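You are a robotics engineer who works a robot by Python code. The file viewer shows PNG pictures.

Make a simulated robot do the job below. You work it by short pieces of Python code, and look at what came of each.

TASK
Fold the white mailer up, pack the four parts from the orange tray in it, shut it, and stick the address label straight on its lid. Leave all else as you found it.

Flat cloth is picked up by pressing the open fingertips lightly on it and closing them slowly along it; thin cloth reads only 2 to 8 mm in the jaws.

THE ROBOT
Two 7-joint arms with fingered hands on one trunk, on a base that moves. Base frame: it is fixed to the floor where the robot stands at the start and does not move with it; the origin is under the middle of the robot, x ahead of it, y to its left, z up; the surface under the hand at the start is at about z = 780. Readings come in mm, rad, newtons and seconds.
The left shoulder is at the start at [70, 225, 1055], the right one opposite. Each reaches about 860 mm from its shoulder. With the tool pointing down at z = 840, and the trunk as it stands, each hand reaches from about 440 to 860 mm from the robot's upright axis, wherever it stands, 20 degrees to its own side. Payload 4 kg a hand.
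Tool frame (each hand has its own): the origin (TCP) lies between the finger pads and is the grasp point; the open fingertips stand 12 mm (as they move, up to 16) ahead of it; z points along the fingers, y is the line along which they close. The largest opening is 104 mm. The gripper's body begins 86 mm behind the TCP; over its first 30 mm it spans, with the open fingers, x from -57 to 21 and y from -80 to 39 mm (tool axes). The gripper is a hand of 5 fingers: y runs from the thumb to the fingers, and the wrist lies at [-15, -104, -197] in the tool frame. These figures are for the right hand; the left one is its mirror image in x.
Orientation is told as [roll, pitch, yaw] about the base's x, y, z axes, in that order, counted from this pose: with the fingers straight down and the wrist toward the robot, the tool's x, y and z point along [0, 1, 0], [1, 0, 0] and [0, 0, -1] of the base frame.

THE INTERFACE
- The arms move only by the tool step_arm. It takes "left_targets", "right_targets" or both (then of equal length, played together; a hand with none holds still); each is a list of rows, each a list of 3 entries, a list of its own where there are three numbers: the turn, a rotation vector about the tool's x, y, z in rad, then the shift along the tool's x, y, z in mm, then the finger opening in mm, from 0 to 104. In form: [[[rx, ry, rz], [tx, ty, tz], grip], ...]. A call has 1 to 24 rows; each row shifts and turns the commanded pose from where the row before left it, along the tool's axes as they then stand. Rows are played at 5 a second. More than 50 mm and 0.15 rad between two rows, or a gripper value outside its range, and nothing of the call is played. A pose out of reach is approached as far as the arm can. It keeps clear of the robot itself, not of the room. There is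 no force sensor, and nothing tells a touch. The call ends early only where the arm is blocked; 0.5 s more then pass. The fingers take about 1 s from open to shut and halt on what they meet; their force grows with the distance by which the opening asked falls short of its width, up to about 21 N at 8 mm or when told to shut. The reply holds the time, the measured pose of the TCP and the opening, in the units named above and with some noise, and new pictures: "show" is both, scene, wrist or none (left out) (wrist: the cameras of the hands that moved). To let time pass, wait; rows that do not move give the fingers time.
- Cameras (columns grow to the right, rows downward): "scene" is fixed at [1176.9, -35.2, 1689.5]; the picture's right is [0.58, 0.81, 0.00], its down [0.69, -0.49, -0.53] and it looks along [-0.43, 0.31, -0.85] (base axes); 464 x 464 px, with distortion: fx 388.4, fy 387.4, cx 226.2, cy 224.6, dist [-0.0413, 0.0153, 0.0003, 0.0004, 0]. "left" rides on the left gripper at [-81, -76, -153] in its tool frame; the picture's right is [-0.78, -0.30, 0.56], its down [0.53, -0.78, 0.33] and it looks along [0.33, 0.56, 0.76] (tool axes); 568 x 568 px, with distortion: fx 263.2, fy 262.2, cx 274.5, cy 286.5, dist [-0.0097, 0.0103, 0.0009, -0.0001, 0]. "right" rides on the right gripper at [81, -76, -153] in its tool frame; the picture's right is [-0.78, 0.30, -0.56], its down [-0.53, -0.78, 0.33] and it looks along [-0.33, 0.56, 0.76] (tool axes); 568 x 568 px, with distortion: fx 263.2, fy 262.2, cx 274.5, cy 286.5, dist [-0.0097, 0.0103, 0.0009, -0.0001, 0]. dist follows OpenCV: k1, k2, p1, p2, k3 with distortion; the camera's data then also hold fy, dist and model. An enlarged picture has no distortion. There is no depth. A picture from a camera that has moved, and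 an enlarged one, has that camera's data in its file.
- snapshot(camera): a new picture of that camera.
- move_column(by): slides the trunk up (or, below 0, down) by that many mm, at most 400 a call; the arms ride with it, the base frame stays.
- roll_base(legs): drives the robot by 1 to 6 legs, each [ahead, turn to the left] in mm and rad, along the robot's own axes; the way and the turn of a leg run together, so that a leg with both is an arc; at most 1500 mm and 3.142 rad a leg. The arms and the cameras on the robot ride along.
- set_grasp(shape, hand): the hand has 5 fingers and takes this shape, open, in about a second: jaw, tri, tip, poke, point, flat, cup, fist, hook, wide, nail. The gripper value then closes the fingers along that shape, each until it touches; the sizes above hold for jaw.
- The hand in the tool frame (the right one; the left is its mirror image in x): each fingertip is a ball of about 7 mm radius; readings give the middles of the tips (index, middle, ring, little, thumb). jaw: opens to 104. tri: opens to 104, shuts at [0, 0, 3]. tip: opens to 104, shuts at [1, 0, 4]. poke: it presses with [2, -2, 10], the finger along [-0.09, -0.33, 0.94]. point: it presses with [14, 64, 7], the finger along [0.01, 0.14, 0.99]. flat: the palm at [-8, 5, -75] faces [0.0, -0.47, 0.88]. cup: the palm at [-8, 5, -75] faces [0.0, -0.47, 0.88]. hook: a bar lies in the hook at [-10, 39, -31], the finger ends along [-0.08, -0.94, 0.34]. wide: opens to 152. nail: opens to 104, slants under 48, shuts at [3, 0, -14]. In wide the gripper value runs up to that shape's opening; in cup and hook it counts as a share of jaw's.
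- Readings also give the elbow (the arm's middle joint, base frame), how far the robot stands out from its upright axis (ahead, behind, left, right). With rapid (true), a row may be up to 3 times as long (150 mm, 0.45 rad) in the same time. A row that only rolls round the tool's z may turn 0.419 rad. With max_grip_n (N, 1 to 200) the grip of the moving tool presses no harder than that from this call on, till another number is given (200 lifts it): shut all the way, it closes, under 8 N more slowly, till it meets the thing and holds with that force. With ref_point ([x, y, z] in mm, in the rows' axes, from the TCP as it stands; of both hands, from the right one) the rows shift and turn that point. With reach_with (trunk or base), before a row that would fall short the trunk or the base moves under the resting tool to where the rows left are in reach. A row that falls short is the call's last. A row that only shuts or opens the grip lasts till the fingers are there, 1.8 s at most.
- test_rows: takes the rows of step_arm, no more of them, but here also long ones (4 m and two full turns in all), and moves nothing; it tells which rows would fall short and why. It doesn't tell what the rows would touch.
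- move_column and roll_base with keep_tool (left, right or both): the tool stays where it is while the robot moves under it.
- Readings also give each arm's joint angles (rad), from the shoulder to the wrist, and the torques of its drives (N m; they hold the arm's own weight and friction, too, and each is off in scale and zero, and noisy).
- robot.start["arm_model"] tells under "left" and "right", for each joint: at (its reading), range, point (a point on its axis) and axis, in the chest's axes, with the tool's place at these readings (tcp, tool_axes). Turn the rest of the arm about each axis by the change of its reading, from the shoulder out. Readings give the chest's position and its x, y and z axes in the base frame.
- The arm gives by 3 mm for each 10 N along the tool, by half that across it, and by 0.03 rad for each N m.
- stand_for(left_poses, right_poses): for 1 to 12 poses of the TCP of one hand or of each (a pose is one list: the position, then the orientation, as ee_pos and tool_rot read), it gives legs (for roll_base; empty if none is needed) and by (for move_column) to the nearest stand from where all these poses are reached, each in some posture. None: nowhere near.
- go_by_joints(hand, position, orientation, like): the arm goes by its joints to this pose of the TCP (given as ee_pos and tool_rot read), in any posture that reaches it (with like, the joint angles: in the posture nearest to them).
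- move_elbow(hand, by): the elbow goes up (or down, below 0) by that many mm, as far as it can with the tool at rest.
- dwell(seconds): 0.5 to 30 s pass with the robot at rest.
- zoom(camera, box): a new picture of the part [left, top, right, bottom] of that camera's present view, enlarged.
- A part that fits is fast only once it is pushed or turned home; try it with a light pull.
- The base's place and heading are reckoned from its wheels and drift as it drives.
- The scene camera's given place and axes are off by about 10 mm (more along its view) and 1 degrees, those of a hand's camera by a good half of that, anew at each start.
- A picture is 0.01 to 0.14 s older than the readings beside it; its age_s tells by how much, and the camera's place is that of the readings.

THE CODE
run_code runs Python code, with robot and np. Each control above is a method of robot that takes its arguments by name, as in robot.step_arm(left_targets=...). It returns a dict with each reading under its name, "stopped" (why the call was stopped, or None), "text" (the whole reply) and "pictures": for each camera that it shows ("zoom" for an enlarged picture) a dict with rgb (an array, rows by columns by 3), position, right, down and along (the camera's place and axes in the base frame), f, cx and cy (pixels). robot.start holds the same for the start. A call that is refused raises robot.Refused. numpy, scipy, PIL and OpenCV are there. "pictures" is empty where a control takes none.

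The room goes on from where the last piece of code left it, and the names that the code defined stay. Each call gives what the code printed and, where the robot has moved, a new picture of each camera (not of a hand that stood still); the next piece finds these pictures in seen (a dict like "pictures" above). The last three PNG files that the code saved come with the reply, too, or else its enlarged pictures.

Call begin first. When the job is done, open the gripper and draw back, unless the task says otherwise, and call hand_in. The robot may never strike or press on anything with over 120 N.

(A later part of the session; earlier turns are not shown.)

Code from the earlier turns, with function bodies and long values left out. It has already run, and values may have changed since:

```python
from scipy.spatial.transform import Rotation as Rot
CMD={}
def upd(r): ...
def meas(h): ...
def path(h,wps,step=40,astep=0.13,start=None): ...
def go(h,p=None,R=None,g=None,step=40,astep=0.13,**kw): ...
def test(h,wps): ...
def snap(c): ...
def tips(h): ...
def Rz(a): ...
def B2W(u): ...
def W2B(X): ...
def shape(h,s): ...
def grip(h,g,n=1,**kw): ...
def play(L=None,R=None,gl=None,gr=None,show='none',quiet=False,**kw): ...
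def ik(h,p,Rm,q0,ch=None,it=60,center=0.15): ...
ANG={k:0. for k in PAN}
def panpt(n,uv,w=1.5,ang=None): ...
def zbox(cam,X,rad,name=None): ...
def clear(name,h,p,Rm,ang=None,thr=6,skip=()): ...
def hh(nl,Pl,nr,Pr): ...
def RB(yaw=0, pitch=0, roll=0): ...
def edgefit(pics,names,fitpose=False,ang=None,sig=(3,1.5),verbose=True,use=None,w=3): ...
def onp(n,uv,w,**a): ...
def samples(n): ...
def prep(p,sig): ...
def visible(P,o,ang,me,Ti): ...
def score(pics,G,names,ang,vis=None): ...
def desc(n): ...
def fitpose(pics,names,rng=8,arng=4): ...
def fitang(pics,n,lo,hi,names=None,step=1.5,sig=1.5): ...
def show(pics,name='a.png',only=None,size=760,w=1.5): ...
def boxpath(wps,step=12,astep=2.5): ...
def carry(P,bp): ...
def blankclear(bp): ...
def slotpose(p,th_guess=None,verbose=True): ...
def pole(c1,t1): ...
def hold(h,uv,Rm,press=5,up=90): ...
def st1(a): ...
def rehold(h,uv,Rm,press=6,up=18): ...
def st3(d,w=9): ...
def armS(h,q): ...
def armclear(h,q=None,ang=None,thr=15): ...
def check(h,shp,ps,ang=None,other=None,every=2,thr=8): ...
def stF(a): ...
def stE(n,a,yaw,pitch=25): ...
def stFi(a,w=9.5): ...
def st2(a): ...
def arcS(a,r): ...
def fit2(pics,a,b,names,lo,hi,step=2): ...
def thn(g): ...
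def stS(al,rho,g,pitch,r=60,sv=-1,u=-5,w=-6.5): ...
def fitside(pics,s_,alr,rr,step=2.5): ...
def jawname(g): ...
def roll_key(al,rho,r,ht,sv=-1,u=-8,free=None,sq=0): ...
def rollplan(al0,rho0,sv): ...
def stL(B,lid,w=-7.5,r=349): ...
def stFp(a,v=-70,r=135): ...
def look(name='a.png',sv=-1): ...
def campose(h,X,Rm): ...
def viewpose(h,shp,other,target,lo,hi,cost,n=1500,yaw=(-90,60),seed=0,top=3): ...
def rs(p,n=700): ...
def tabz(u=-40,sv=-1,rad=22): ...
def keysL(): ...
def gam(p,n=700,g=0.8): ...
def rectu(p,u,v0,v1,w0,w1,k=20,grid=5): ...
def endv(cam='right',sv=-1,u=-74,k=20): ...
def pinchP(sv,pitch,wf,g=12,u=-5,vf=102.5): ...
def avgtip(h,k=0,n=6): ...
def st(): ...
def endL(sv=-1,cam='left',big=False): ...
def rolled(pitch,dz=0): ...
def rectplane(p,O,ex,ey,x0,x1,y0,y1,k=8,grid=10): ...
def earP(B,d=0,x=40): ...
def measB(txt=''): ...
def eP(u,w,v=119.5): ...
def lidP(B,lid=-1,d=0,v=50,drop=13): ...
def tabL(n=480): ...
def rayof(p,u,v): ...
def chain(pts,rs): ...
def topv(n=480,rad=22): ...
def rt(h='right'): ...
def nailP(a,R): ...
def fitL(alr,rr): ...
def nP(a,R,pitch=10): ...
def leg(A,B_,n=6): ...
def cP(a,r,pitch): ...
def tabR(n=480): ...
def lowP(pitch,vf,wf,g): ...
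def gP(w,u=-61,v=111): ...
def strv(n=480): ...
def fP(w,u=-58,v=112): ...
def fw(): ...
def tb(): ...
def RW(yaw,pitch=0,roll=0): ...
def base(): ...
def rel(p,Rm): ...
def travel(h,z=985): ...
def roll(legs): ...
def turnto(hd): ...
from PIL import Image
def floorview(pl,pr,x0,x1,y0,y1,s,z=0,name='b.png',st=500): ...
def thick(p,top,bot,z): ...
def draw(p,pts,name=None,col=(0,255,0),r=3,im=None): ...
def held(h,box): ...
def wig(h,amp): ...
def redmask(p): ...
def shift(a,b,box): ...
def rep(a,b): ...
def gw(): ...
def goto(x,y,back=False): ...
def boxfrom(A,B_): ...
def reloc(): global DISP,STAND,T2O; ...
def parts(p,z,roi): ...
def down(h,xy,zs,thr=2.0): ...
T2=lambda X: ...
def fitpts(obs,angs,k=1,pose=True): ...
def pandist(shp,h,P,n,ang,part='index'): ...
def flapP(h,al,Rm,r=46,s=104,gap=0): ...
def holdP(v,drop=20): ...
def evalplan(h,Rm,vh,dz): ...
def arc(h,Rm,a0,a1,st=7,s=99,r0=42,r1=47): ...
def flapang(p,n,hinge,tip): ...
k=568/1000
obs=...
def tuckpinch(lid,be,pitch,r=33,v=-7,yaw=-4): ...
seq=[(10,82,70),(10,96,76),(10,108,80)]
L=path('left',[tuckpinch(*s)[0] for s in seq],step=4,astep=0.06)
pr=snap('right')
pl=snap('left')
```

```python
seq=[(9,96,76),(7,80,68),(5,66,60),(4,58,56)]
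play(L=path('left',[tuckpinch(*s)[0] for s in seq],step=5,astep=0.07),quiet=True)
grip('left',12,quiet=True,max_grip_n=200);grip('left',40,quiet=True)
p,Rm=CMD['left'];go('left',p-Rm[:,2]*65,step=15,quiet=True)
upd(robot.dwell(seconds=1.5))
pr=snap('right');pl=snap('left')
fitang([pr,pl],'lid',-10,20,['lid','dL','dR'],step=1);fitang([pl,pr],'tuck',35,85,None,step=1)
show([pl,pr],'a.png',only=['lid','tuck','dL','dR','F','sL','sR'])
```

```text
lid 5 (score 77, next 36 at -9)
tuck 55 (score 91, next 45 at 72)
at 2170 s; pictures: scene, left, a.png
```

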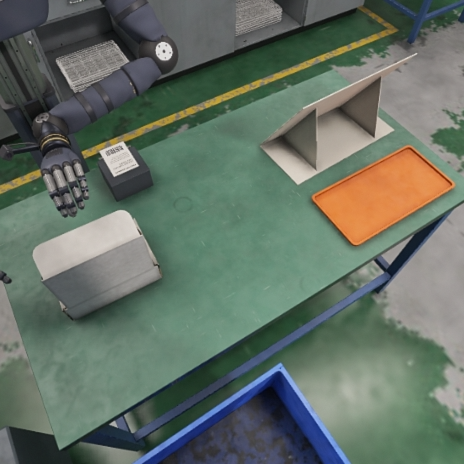

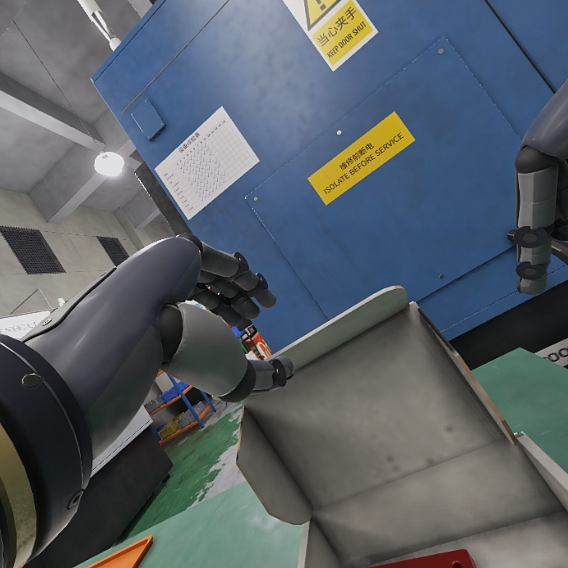

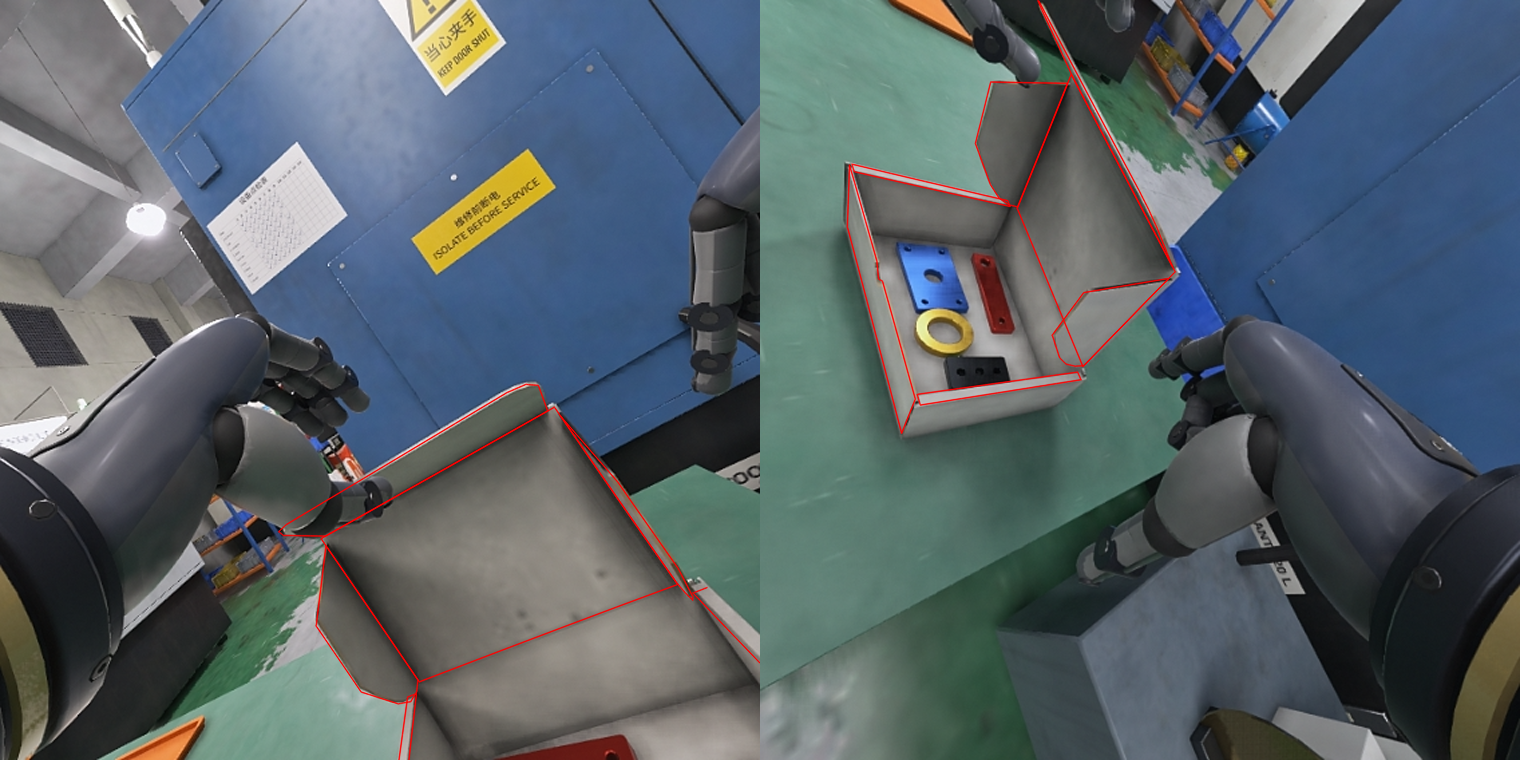

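```python
PK={'left':np.array([-1.8,0,3.3]),'right':np.array([1.8,0,3.3])}
def cP(h,n,uv,a,Rm,gap=0,shp='poke'):
    off=-7-gap
    for i in range(3):
        P=(B2W(panpt(n,uv,off,a)[0])-Rm@PK[h],Rm);d,_=pandist(shp,h,P,n,a);off+=d-gap
    return P
def A_P(lid,Rm,s=128,v=40,gap=0): return cP('left','lid',(150+s,v),dict(ANG,lid=lid),Rm,gap)
def B_P(lid,be,Rm,r=49,v=-10,gap=0): return cP('right','tuck',(298.5+r,v),dict(ANG,lid=lid,tuck=be),Rm,gap)
def ev(RA,RBb):
    ql=qr=[0.6,0.6,-0.7,1.5,0.9,-1.1,0.2]
    for lid,be,useB in[(5,55,0),(25,55,0),(48,55,1),(52,80,1),(58,103,1),(66,103,1),(71,103,1),(82,95,0),(92,89,0)]:
        a=dict(ANG,lid=lid,tuck=be);PA=A_P(lid,RA);ql,e,mg,el=ik('left',*PA,ql)
        s='%d %d A %s mg %.2f e %.2f %s %s'%(lid,be,W2B(PA[0]).round(),mg,e,[x for x in clear('poke','left',*PA,a,thr=8) if x[:2]!=('index','lid')],armclear('left',ql,a))
        if useB:
            PB=B_P(lid,be,RBb);qr,e,mg,el=ik('right',*PB,qr)
            s+='\n      B %s mg %.2f e %.2f %s %s hh %s'%(W2B(PB[0]).round(),mg,e,[x for x in clear('poke','right',*PB,a,thr=8) if x[:2]!=('index','tuck')],armclear('right',qr,a),hh('poke',PA,'poke',PB))
        print(s,' tip',panpt('tuck',(365,0),0,a)[0].round(1))
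ev(RB(-55,0),RB(25,45))
```

```text
5 55 A [ 81.  41. 207.] mg 0.61 e 0.00 [('index', 'tuck', 2), ('thumb', 'lid', 5), ('thumb', 'tuck', -7)] []  tip [ 18.5   0.  261. ]
25 55 A [ 38.  41. 199.] mg 0.71 e 0.00 [('thumb', 'lid', 4), ('thumb', 'tuck', 3)] []  tip [-41.3   0.  228.9]
48 55 A [ -5.  41. 173.] mg 0.77 e 0.00 [] []
      B [-77. -13. 179.] mg 0.52 e 0.00 [] [] hh (61, 'thumb', 'index')  tip [-91.7   0.  169.5]
52 80 A [-12.  41. 167.] mg 0.78 e 0.00 [] []
      B [-77. -13. 150.] mg 0.45 e 0.00 [] [] hh (59, 'thumb', 'middle')  tip [-85.5   0.  131.4]
58 103 A [-20.  41. 157.] mg 0.79 e 0.00 [] []
      B [-71. -13. 121.] mg 0.42 e 0.00 [] [] hh (55, 'index', 'middle')  tip [-68.5   0.   98.8]
66 103 A [-30.  41. 143.] mg 0.79 e 0.00 [] []
      B [-77. -13.  99.] mg 0.42 e 0.00 [('middle', 'lid', 8), ('middle', 'tuck', 7), ('ring', 'lid', 7), ('ring', 'tuck', 7)] [] hh (54, 'index', 'middle')  tip [-70.4   0.   78. ]
71 103 A [-35.  41. 133.] mg 0.79 e 0.00 [] []
      B [-78. -13.  86.] mg 0.44 e 0.00 [('index', 'F', 5), ('middle', 'lid', 4), ('middle', 'tuck', 4), ('ring', 'lid', 3), ('ring', 'tuck', 3)] [] hh (52, 'index', 'middle')  tip [-70.    0.   64.9]
82 95 A [-43.  41. 111.] mg 0.78 e 0.00 [] []  tip [-74.5   0.   37. ]
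92 89 A [-47.  41.  89.] mg 0.76 e 0.00 [] []  tip [-72.5   0.   10.9]
at 2170 s; pictures: none, as the robot has not moved
```

```python
def mind(shp,h,P,a,excl):
    c=[x for x in clear(shp,h,*P,a,thr=40) if x[:2] not in excl and x[1]!='DISP'];return min(c,key=lambda x:x[2]) if c else None
for yaw in(-40,-60,-80):
    for pt,ro in((0,0),(-15,0),(0,-20),(-15,-15),(0,20)):
        Rm=RB(yaw,pt,ro);P=A_P(5,Rm,s=132);P2=A_P(92,Rm,s=132)
        print('A',yaw,pt,ro,mind('poke','left',P,dict(ANG,lid=5),[('index','lid'),('index','tuck')]),pandist('poke','left',P,'lid',dict(ANG,lid=5))[1].round(),'mg %.2f %.2f'%(ik('left',*P,[0.6,0.6,-0.7,1.5,0.9,-1.1,0.2])[2],ik('left',*P2,[0.6,0.6,-0.7,1.5,0.9,-1.1,0.2])[2]))
for yaw in(0,15,30):
    for pt in(45,55,65):
        Rm=RB(yaw,pt);a=dict(ANG,lid=71,tuck=103);P=B_P(71,103,Rm);q,e,mg,el=ik('right',*P,[0.6,0.6,-0.7,1.5,0.9,-1.1,0.2])
        print('B',yaw,pt,mind('poke','right',P,a,[('index','tuck'),('index','F')]),'mg %.2f'%mg,armclear('right',q,a),el.round())
```

```text
A -40 0 0 ('thumb', 'tuck', -4) [281.  37.  -6.] mg 0.63 0.73
A -40 -15 0 ('thumb', 'tuck', 1) [280.  37.  -6.] mg 0.49 0.64
A -40 0 -20 ('thumb', 'tuck', 1) [281.  36.  -6.] mg 0.59 0.73
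A -40 -15 -15 ('thumb', 'tuck', 6) [280.  36.  -6.] mg 0.44 0.65
A -40 0 20 ('thumb', 'tuck', -10) [295.  30.  -7.] mg 0.60 0.66
A -60 0 0 ('thumb', 'tuck', -3) [281.  36.  -6.] mg 0.60 0.74
A -60 -15 0 ('thumb', 'tuck', 2) [280.  36.  -7.] mg 0.45 0.63
A -60 0 -20 ('thumb', 'tuck', 4) [281.  35.  -6.] mg 0.43 0.66
A -60 -15 -15 ('thumb', 'tuck', 7) [280.  36.  -6.] mg 0.14 0.58
A -60 0 20 ('thumb', 'tuck', -9) [299.  27.  -8.] mg 0.65 0.74
A -80 0 0 ('thumb', 'tuck', 0) [296.  31.  -8.] mg 0.50 0.70
A -80 -15 0 ('thumb', 'tuck', 3) [293.  28.  -8.] mg 0.38 0.61
A -80 0 -20 ('thumb', 'tuck', 7) [281.  35.  -6.] mg 0.36 0.53
A -80 -15 -15 ('thumb', 'tuck', 9) [280.  35.  -6.] mg 0.29 0.48
A -80 0 20 ('thumb', 'tuck', -6) [303.  27.  -7.] mg 0.65 0.79
B 0 45 ('middle', 'tuck', 9) mg 0.58 [] [ 275. -296. 1061.]
B 0 55 ('middle', 'tuck', 16) mg 0.24 [] [ 212. -196. 1071.]
B 0 65 ('middle', 'tuck', 23) mg 0.24 [] [ 244. -195. 1065.]
B 15 45 ('middle', 'lid', 6) mg 0.20 [] [ 185. -191. 1079.]
B 15 55 ('middle', 'lid', 13) mg 0.29 [] [ 204. -217. 1070.]
B 15 65 ('middle', 'tuck', 19) mg 0.33 [] [ 235. -226. 1063.]
B 30 45 ('ring', 'lid', 1) mg 0.53 [] [ 221. -291. 1066.]
B 30 55 ('ring', 'tuck', 6) mg 0.52 [] [ 234. -289. 1064.]
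B 30 65 ('ring', 'tuck', 12) mg 0.52 [] [ 261. -285. 1060.]
at 2170 s; pictures: none, as the robot has not moved
```

```python
RA0=RB(-58,-6,-20);RA1=RB(-55,0,-5);RBb=RB(18,52)
PA=A_P(5,RA0,s=134,gap=3)
w=[(B2W([-10,60,330]),RB(-25,25)),(PA[0]+[0,0,105],RA0)]
L=path('left',w,step=30,astep=0.12);check('left','jaw43',L,other='tip104');print(test('left',w+[PA]))
PBw=(B2W([-150,-70,230]),RBb)
w2=[(B2W([-50,-190,240]),RB(35,30)),PBw]
R=path('right',w2,step=30,astep=0.12);check('right','tip104',R);print(test('right',w2+[B_P(48,55,RBb),B_P(58,103,RBb),B_P(71,103,RBb)]))
```

```text
checked 14 q end [ 1.4  0.1 -1.5  0.7  2.  -1.2 -0.6]
every row is in reach
left fingertips at the last pose, as now bent (base frame): [[826.0, -34.0, 989.0], [840.0, -26.0, 984.0], [855.0, -19.0, 981.0], [871.0, -12.0, 988.0], [805.0, 17.0, 994.0]]
checked 10 q end [-0.7  0.1 -0.3  2.1  0.2  0.2 -0.3]
every row is in reach
right fingertips at the last pose, as now bent (base frame): [[690.0, -47.0, 911.0], [619.0, -77.0, 893.0], [615.0, -95.0, 895.0], [613.0, -107.0, 899.0], [620.0, -67.0, 819.0]]
at 2170 s; pictures: scene
```

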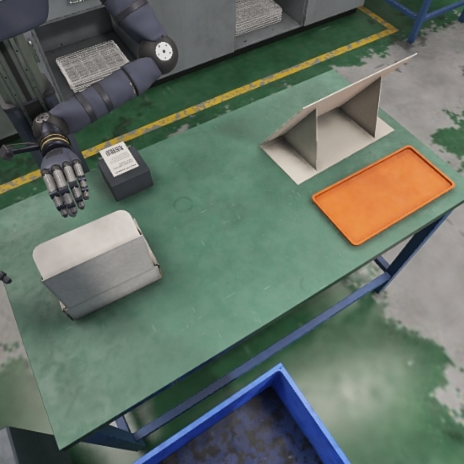

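```python
play(L=path('left',w[:1],step=30,astep=0.12),gl=104,quiet=True)
shape('left','poke')
play(L=path('left',w[1:],step=30,astep=0.12),quiet=True)
L=path('left',[PA],step=15);check('left','poke',L,thr=2.5);play(L=L)
from scipy.spatial.transform import Slerp
def RA(lid): return Slerp([0,1],Rot.from_matrix([RA0,RA1]))(np.clip((lid-10)/30,0,1)).as_matrix()
def AP(lid): return A_P(lid,RA(lid),s=134-6*np.clip((lid-5)/40,0,1))
play(L=[AP(l) for l in np.arange(5,33,3)])
p1=snap('right');ANG['lid']=32
show([p1],'a.png',only=['lid','tuck','dL','dR','F','sL','sR'],size=900)
```

```text
checked 8 q end [ 1.2 -0.  -1.4  0.4  1.9 -1.1 -0.8]
left pos [ 819.6  -13.9 1005.3] err [-0.  -5.9 13.2] aerr 0.010 grip 0.2 q [ 1.2 -0.  -1.5  0.3  2.  -1.1 -0.8]
left pos [758.9  -7.2 976.9] err [ 1.7 -0.8  2.1] aerr 0.004 grip 0.2 q [ 1.3  0.4 -1.8  1.3  1.7 -0.6 -0.3]
at 2181 s; pictures: scene, left, a.png
```

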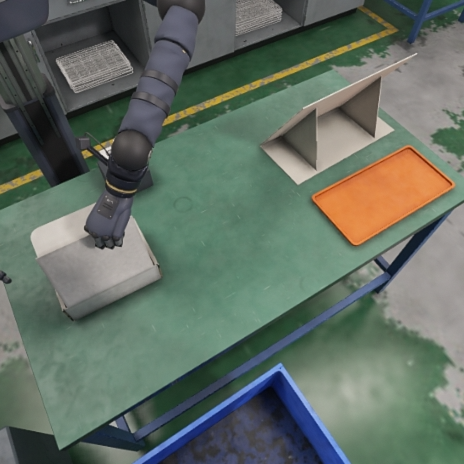

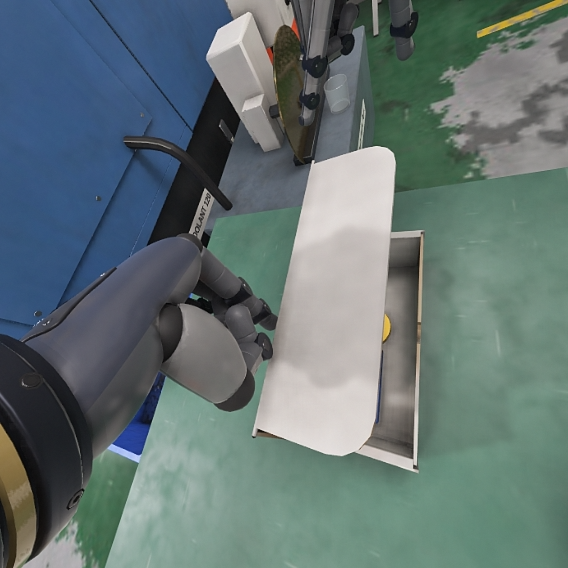

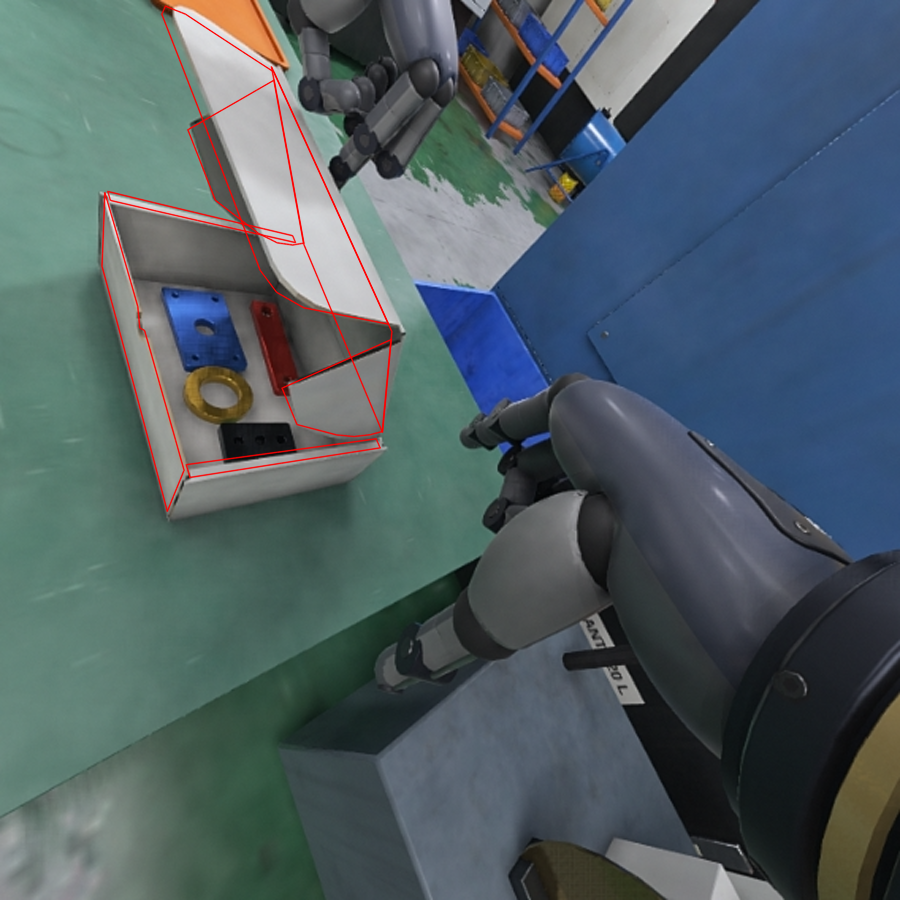

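```python
play(L=[AP(l) for l in np.arange(34,52.1,2.5)])
p1=snap('right');pl=snap('left');ANG['lid']=50
fitang([p1,pl],'lid',40,60,['lid','dR'],step=0.5);fitang([p1,pl],'tuck',45,70,None,step=1)
show([pl,p1],'a.png',only=['lid','tuck','dL','dR','F','sL','sR'])
zr=zbox('right',B2W([30,-105,95]),70);zl=zbox('left',B2W([20,105,95]),70)
Image.fromarray(np.hstack([zl['rgb'],zr['rgb']])).save('b.png')
```

```text
left pos [724.2  -5.9 948.6] err [ 0.9 -0.3  0.6] aerr 0.009 grip 0.2 q [ 1.3  0.4 -2.   1.4  1.4 -0.4  0.1]
lid 50 (score 26, next 15 at 42)
tuck 55 (score 24, next 18 at 67)
at 2183 s; pictures: scene, left, a.png, b.png
```

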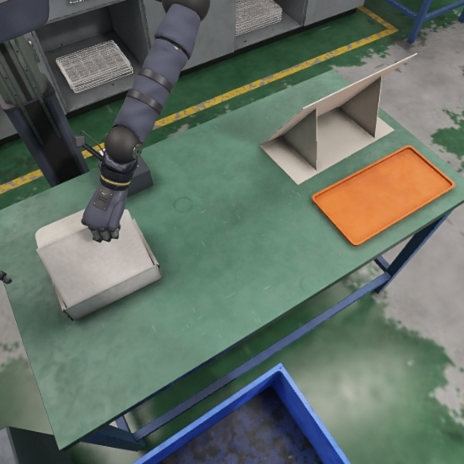

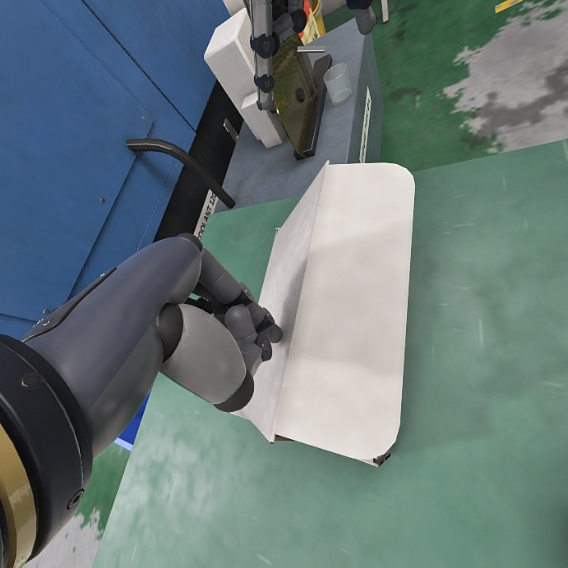

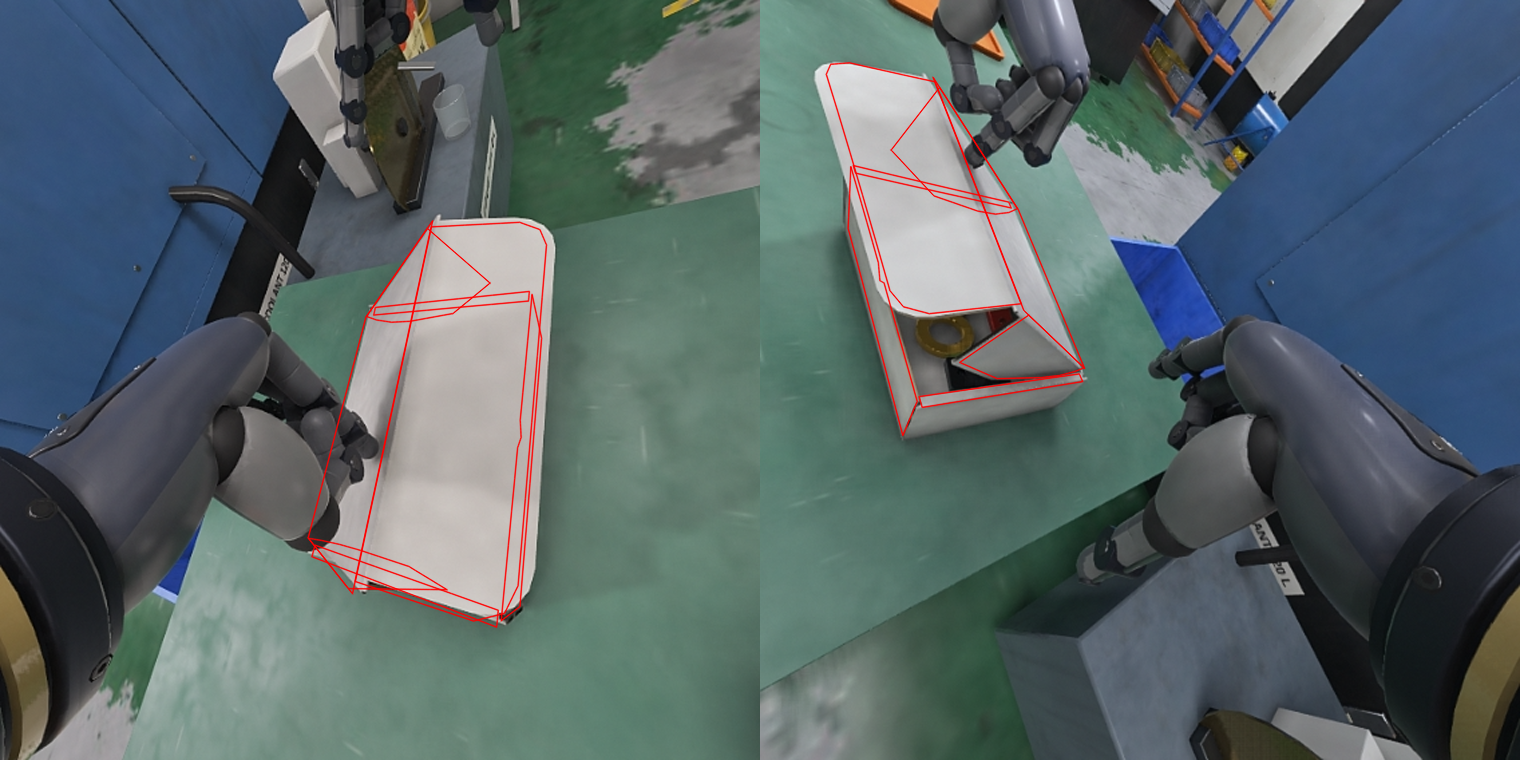

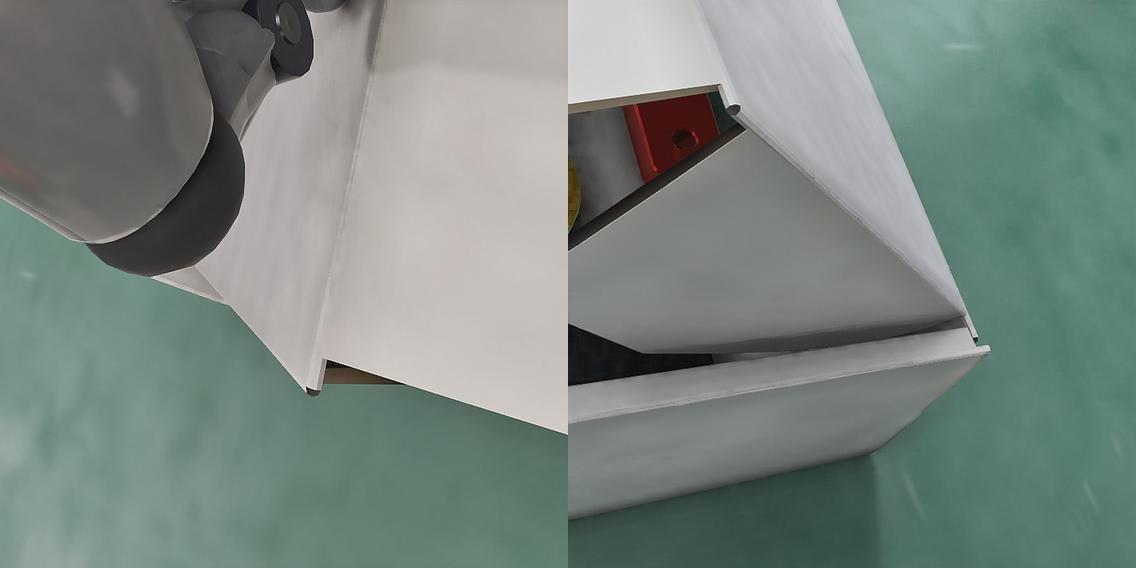

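```python
k=568/760
obs=[(pl,'lid',(298.5,-107),1.4,(438*k,217*k)),(pl,'lid',(298.5,107),1.4,(364*k,593*k)),(p1,'lid',(298.5,-107),1.4,(257*k,314*k)),(p1,'lid',(298.5,107),1.4,(170*k,76*k)),
(zr,'lid',(298.5,-107),1.4,(165,109)),(zl,'lid',(298.5,107),1.4,(313,392)),(zr,'B',(150,-115.5),1.4,(407,339)),(zr,'lid',(150,-107),0,(400,315)),
(p1,'F',(-149,-115.5),0,(154*k,402*k)),(p1,'F',(-76,-117),0,(143*k,438*k)),(p1,'dR',(269,-171),1.4,(196*k,362*k)),(p1,'tuck',(365,85),0,(55*k,76*k)),(p1,'tuck',(350,-102),0,(150*k,318*k)),(pl,'tuck',(365,-85),0,(555*k,247*k))]
fitpts(obs,['B','lid','tuck'])
show([pl,p1],'a.png',only=['lid','tuck','dL','dR','F','sL','sR'])
shape('right','jaw');shape('right','poke')
PBw=B_P(ANG['lid'],55,RBb,gap=25)
w2=[(B2W([-90,-190,230]),RB(35,30)),(PBw[0]+[-25,-25,20],RBb),PBw]
R=path('right',w2,step=25,astep=0.12);check('right','poke',R,other='poke');print(test('right',w2+[B_P(48,55,RBb),B_P(58,103,RBb),B_P(71,103,RBb)]))
```

```text
[733.2 -48.8  -1.3  92.1  45.2  59.1] res [2.2 0.  1.6 4.6 0.3 1.7 4.8 1.4 1.8 1.  4.  0.7 6.4 2.8]
checked 13 q end [-0.5 -0.  -0.3  1.9  0.2  0.1 -0.4]
every row is in reach
right fingertips at the last pose, as now bent (base frame): [[652.0, -56.0, 854.0], [616.0, -79.0, 876.0], [612.0, -96.0, 880.0], [611.0, -110.0, 881.0], [615.0, -56.0, 878.0]]
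at 2186 s; pictures: scene, right, a.png
```

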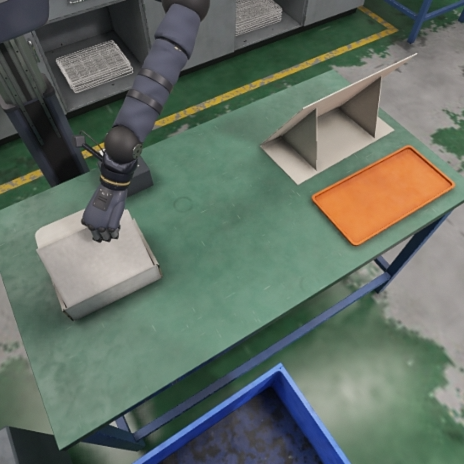

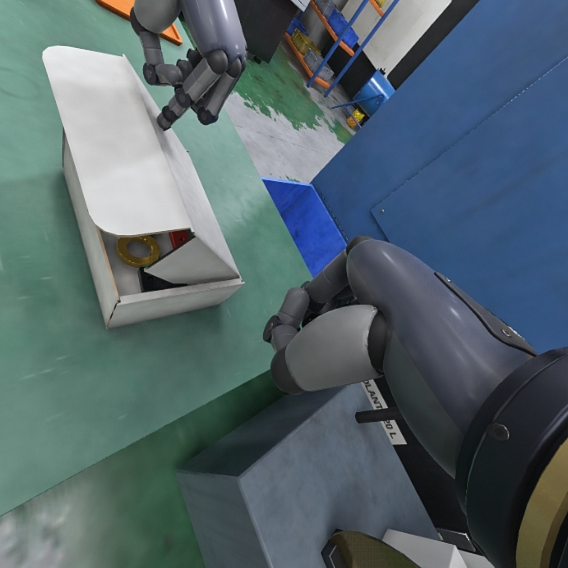

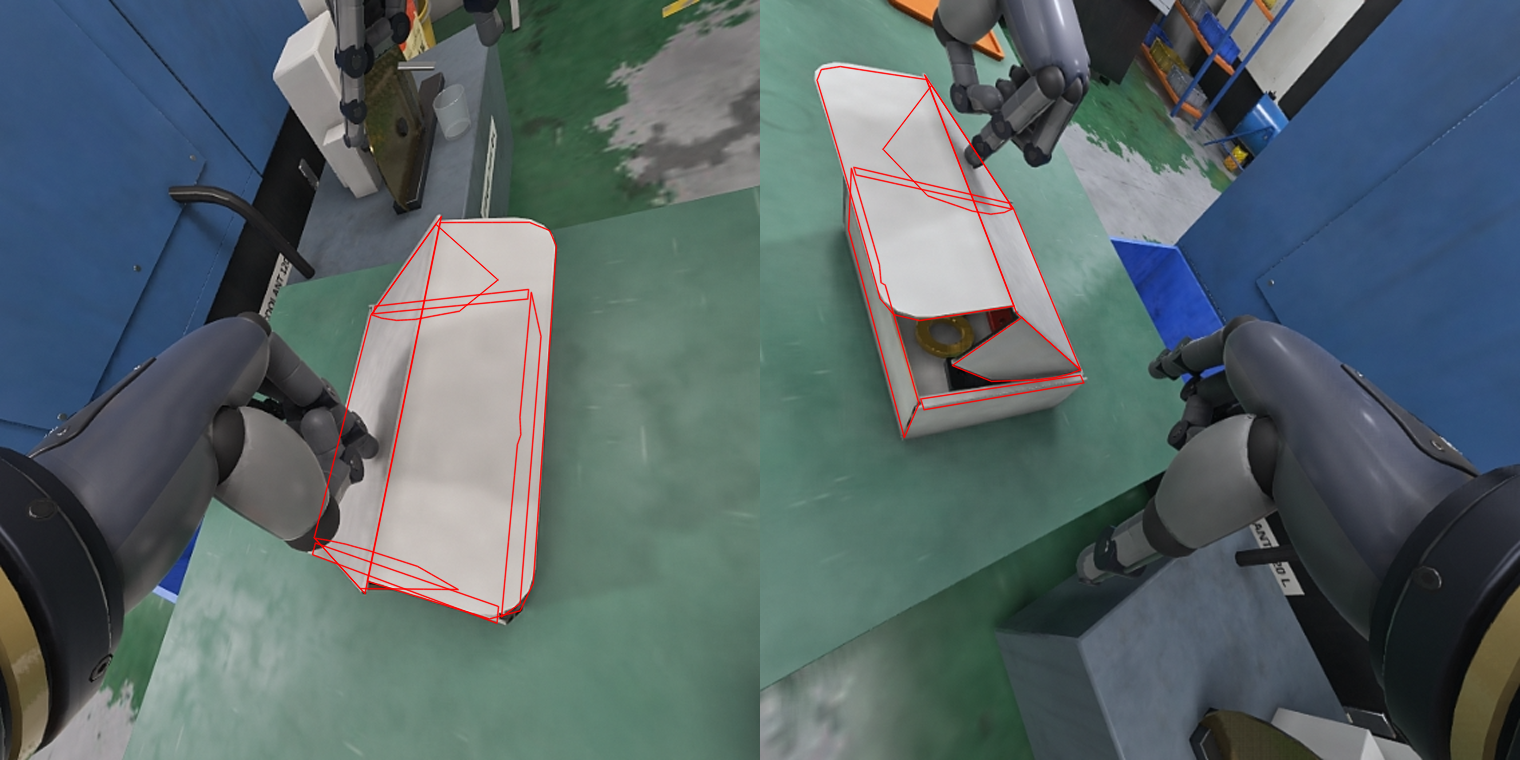

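```python
play(R=R)
ANG.update(B=89.0,lid=48.5)
print(W2B(CMD['left'][0]),W2B(AP(50)[0]),W2B(AP(52)[0]))
seq=[(50,56),(50,62),(50.5,68),(51,74),(52,80),(53,86),(54,92)]
play(L=[AP(l+1.5) for l,b in seq],R=[B_P(l,b,RBb) for l,b in seq])
ANG.update(lid=54,tuck=90)
pr=snap('right');pl=snap('left')
show([pl,pr],'a.png',only=['lid','tuck','dL','dR','F','sL','sR'])
```

```text
right pos [641.7 -58.7 978.5] err [0.8 0.6 1. ] aerr 0.006 grip 0.0 q [-0.5 -0.  -0.3  1.9  0.2  0.1 -0.4]
[-10.8  43.  168. ] [-13.2  41.2 167.7] [-16.2  41.2 164.5]
left pos [713.4  -7.4 941. ] err [ 0.4 -0.2  2.3] aerr 0.009 grip 0.2 q [ 1.3  0.4 -2.   1.4  1.4 -0.4  0.1]
right pos [652.7 -60.5 913.6] err [-1.7 -0.9  1.8] aerr 0.007 grip 0.0 q [-0.4  0.  -0.3  1.6  0.3  0.3 -0.4]
at 2191 s; pictures: scene, right, left, a.png
```

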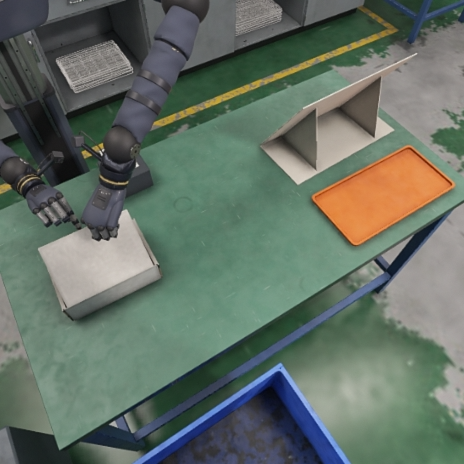

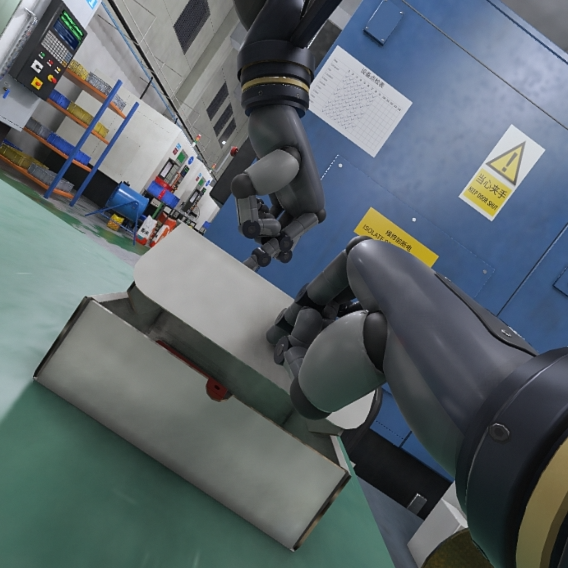

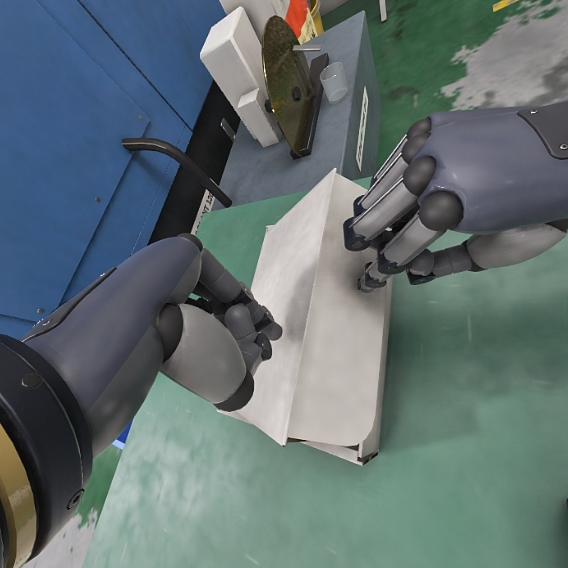

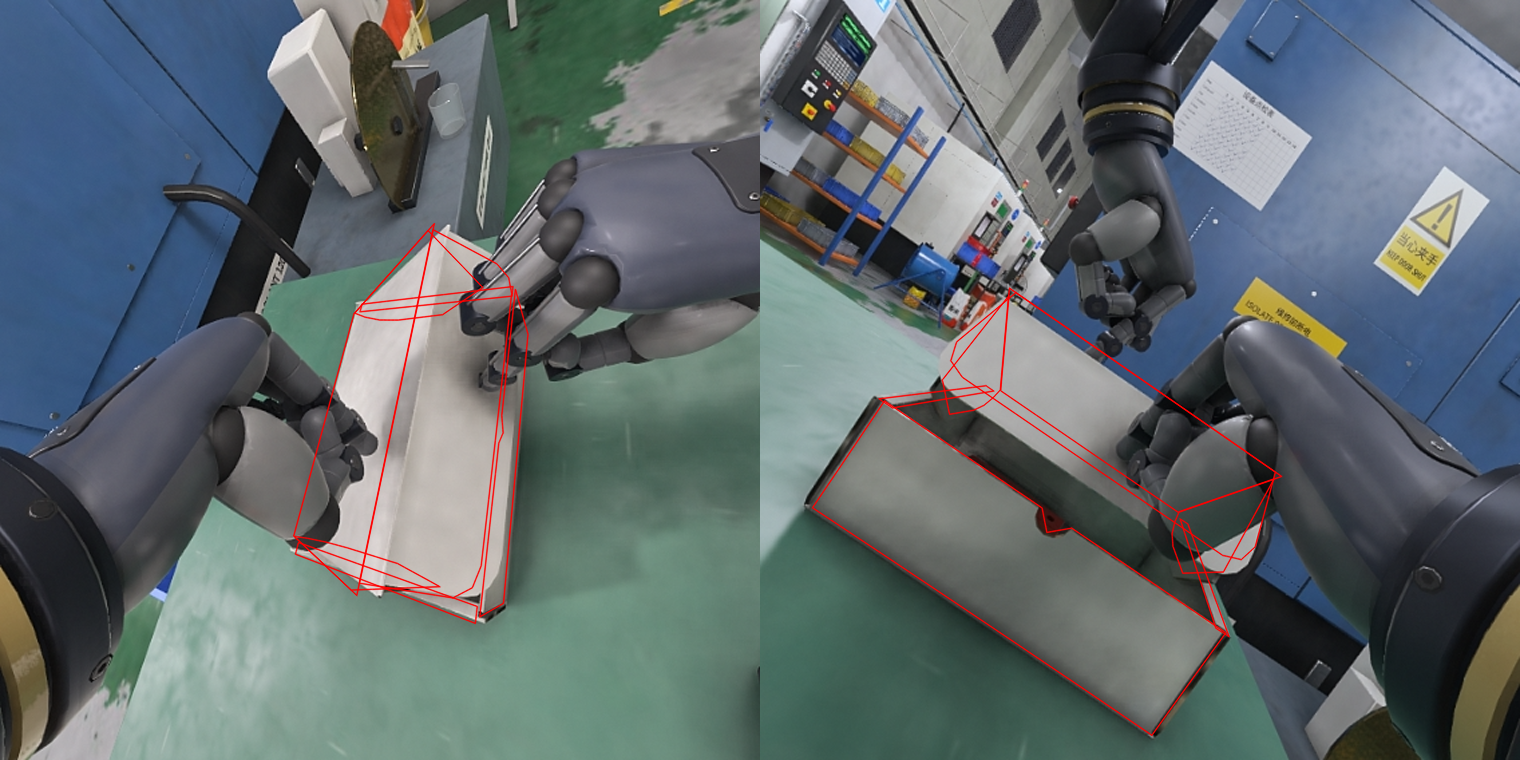

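```python
zr=zbox('right',B2W([-70,85,100]),60);zl=zbox('left',B2W([-55,95,100]),60)
obs=[(pl,'lid',(298.5,-107),1.4,(335,170)),(pl,'lid',(298.5,107),1.4,(284,445)),(pl,'B',(150,-115.5),1.4,(267,227)),
(pr,'F',(-149,115.5),0,(90,299)),(pr,'F',(-76,117),0,(36,378)),(pr,'F',(-76,-117),0,(294,550)),(pr,'F',(-149,-115.5),0,(348,475)),(pr,'lid',(298.5,107),1.4,(183,223))]
fitpts(obs,['B','lid'])
fitang([zr,zl,pr],'tuck',70,105,None,step=0.5)
print('tip',panpt('tuck',(365,0),0),'fingers',W2B(tips('left'))[0],W2B(tips('right'))[0],'A gap',pandist('poke','left',meas('left'),'lid',ANG),'B gap',pandist('poke','right',meas('right'),'tuck',ANG))
show([zl,zr],'a.png',only=['lid','tuck','dL','F','sL'])
```

```text
[733.5 -49.6  -1.3  90.6  56.2] res [0.9 1.4 1.3 2.4 1.2 2.4 1.3 5. ]
tuck 86 (score 64, next 25 at 95)
tip [[-90.    0.  104.4]] fingers [-22.5  40.5 158. ] [-78.7 -10.5 130.7] A gap (np.float64(8.076849661721738), array([274.6,  36.3, -14.6])) B gap (np.float64(0.005222663113585213), array([331.6,  -9. ,  -6.5]))
at 2191 s; pictures: a.png
```

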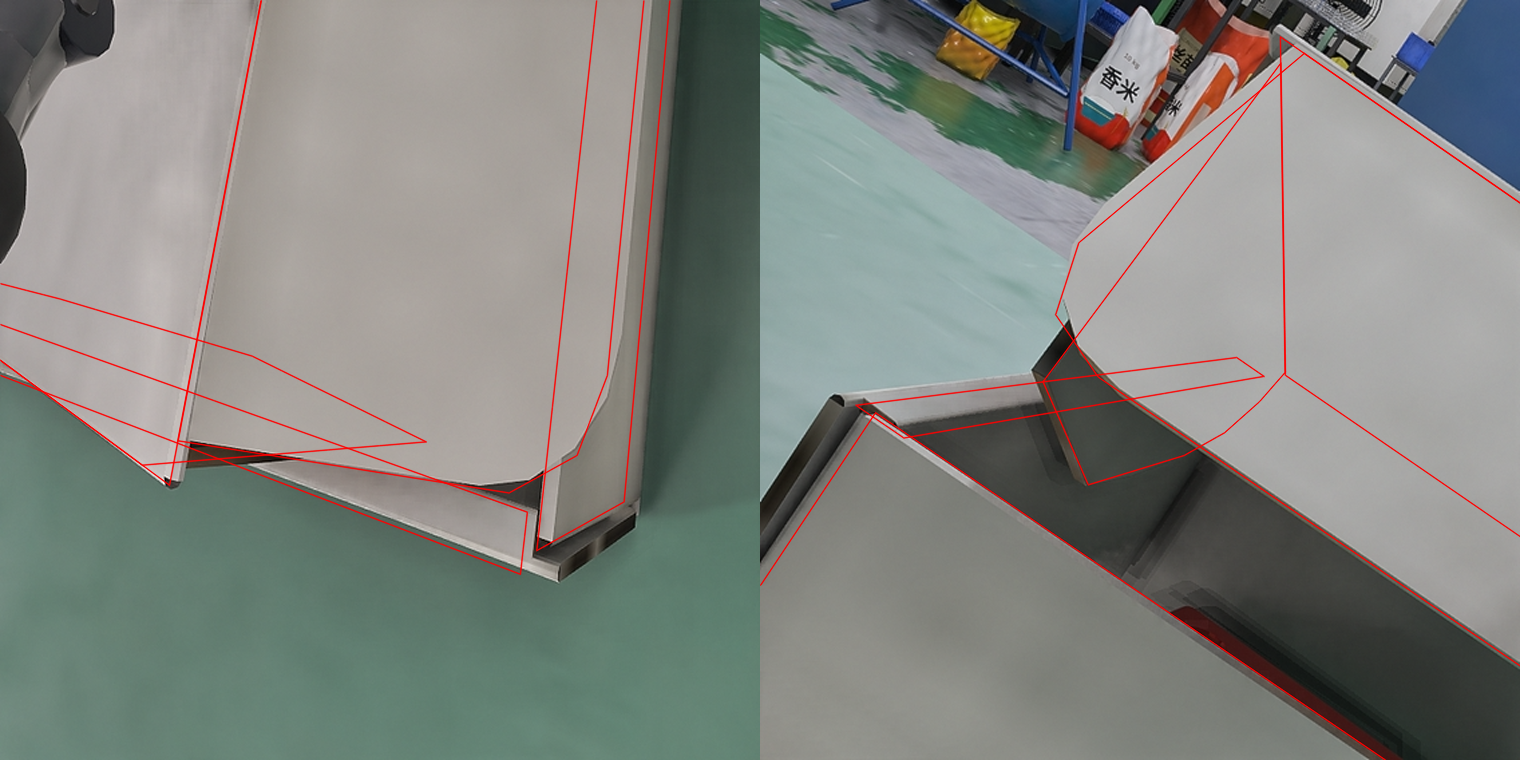

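```python
ANG['B']=90.5
go('left',*AP(57),step=3,quiet=True)
seq=[(57,86),(57,80),(57,74),(57,68),(57,62),(57,56)]
play(R=[B_P(l,b,RBb,r=39+(86-b)*0.12) for l,b in seq]+[B_P(57,54,RBb,r=50,gap=8)],quiet=True)
upd(robot.dwell(seconds=1))
pr=snap('right');pl=snap('left')
fitang([pr,pl],'lid',50,62,['lid','dL','dR'],step=0.5);fitang([pr,pl],'tuck',45,80,None,step=0.5)
print('A gap',pandist('poke','left',meas('left'),'lid',ANG),'B gap',pandist('poke','right',meas('right'),'tuck',ANG))
show([pl,pr],'a.png',only=['lid','tuck','dL','dR','F','sL','sR'])
```

```text
lid 55 (score 10, next 0 at 0)
tuck 68 (score 52, next 39 at 56)
A gap (np.float64(-2.8340680459224927), array([274.8,  36.3,  -3.7])) B gap (np.float64(15.905242360435807), array([343.8,  -8. , -22.4]))
at 2195 s; pictures: scene, right, left, a.png
```

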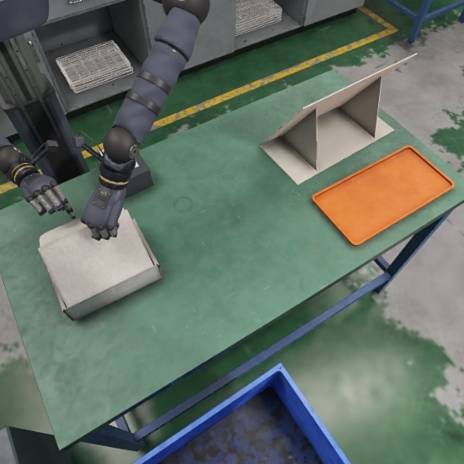

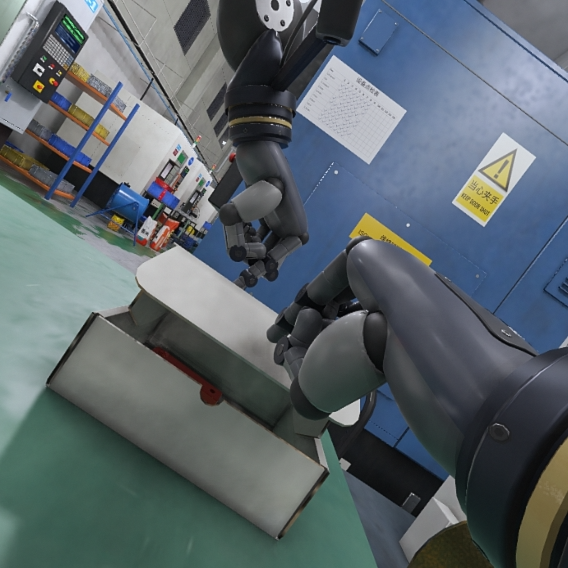

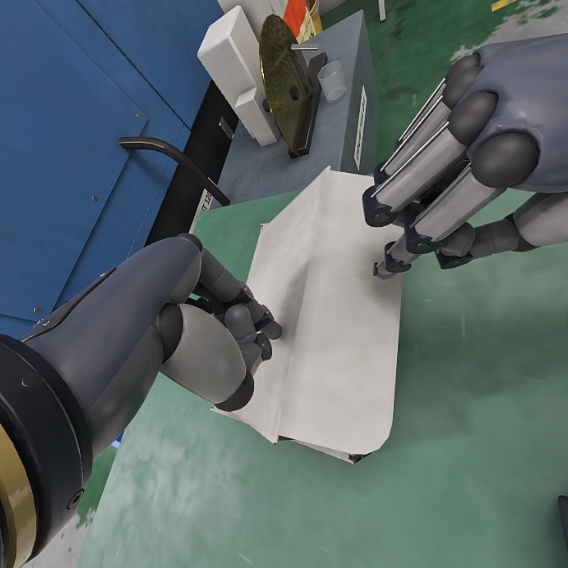

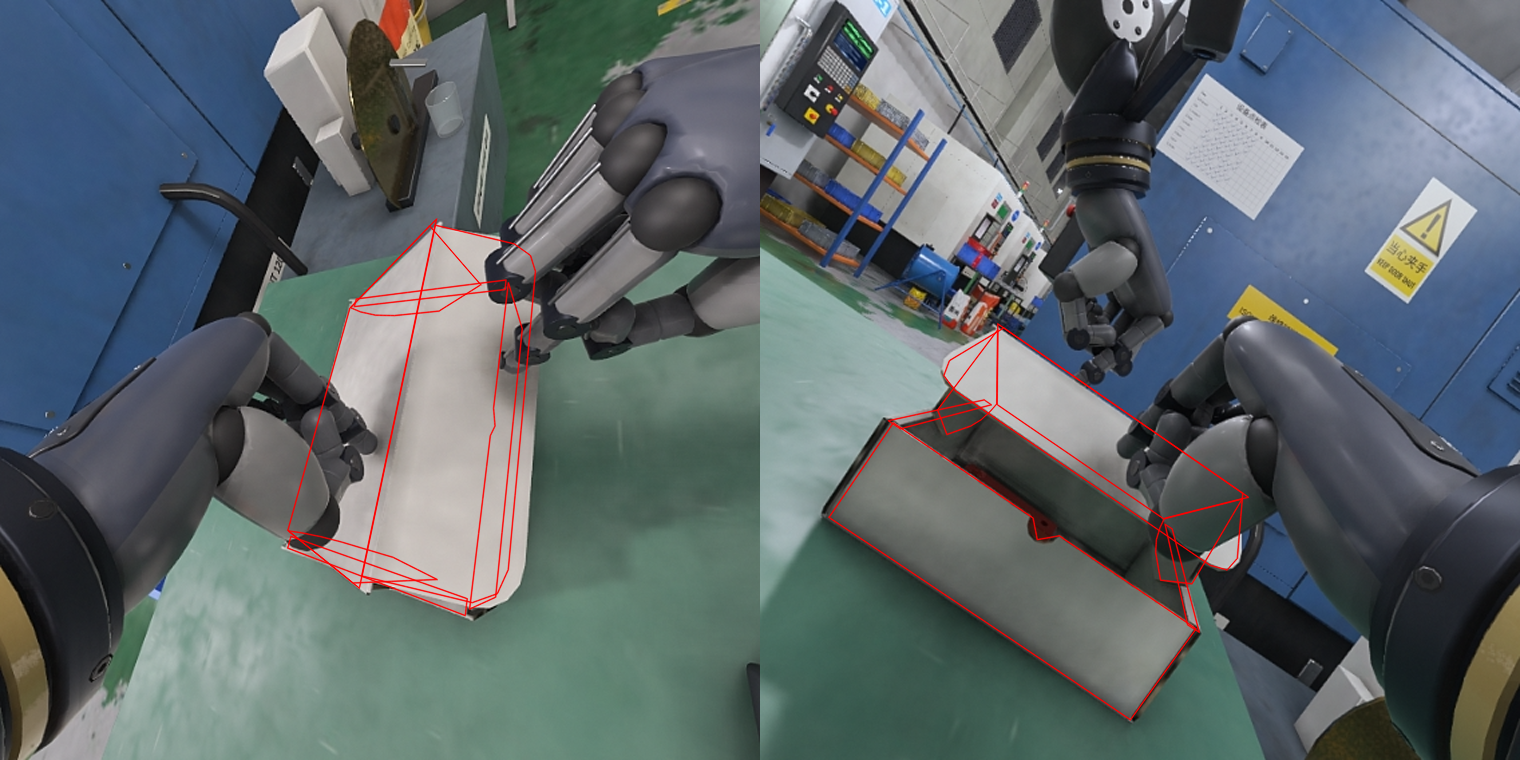

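```python
obs=[(pl,'lid',(298.5,-107),1.4,(328,166)),(pl,'lid',(298.5,107),1.4,(275,442)),(pr,'lid',(298.5,107),1.4,(178,245)),(pr,'tuck',(365,85),0,(141,287)),(pl,'tuck',(365,85),0,(391,420)),(pr,'tuck',(350,-102),0,(360,418))]
fitpts(obs,['lid','tuck'],pose=False)
l0,b0=ANG['lid'],ANG['tuck']
def BS(l,b): return B_P(l,b,RBb,r=55-0.12*((l-l0)+(b-b0)))
play(R=path('right',[B_P(l0,b0,RBb,r=55,gap=6),BS(l0,b0)],step=4),quiet=True)
seq=[(l0+(60-l0)*t,b0+(101-b0)*t) for t in np.linspace(0,1,9)[1:]]
play(L=[AP(l+1) for l,b in seq],R=[BS(l,b) for l,b in seq])
ANG.update(lid=60,tuck=98)
pr=snap('right');pl=snap('left')
zr=zbox('right',B2W([-70,85,100]),60);zl=zbox('left',B2W([-55,95,100]),60)
show([zl,zr],'a.png',only=['lid','tuck','dL','F','sL'])
```

```text
[733.5 -49.6  -1.3  56.8  60.4] res [1.9 2.1 4.  2.5 9.1 0.8]
left pos [703.1  -7.4 927.8] err [0.6 0.3 1.6] aerr 0.009 grip 0.2 q [ 1.3  0.4 -2.   1.5  1.3 -0.4  0.2]
right pos [650.4 -62.3 886.9] err [-1.7 -2.   0.2] aerr 0.004 grip 0.0 q [-0.3  0.  -0.4  1.5  0.3  0.4 -0.4]
at 2198 s; pictures: scene, right, left, a.png
```

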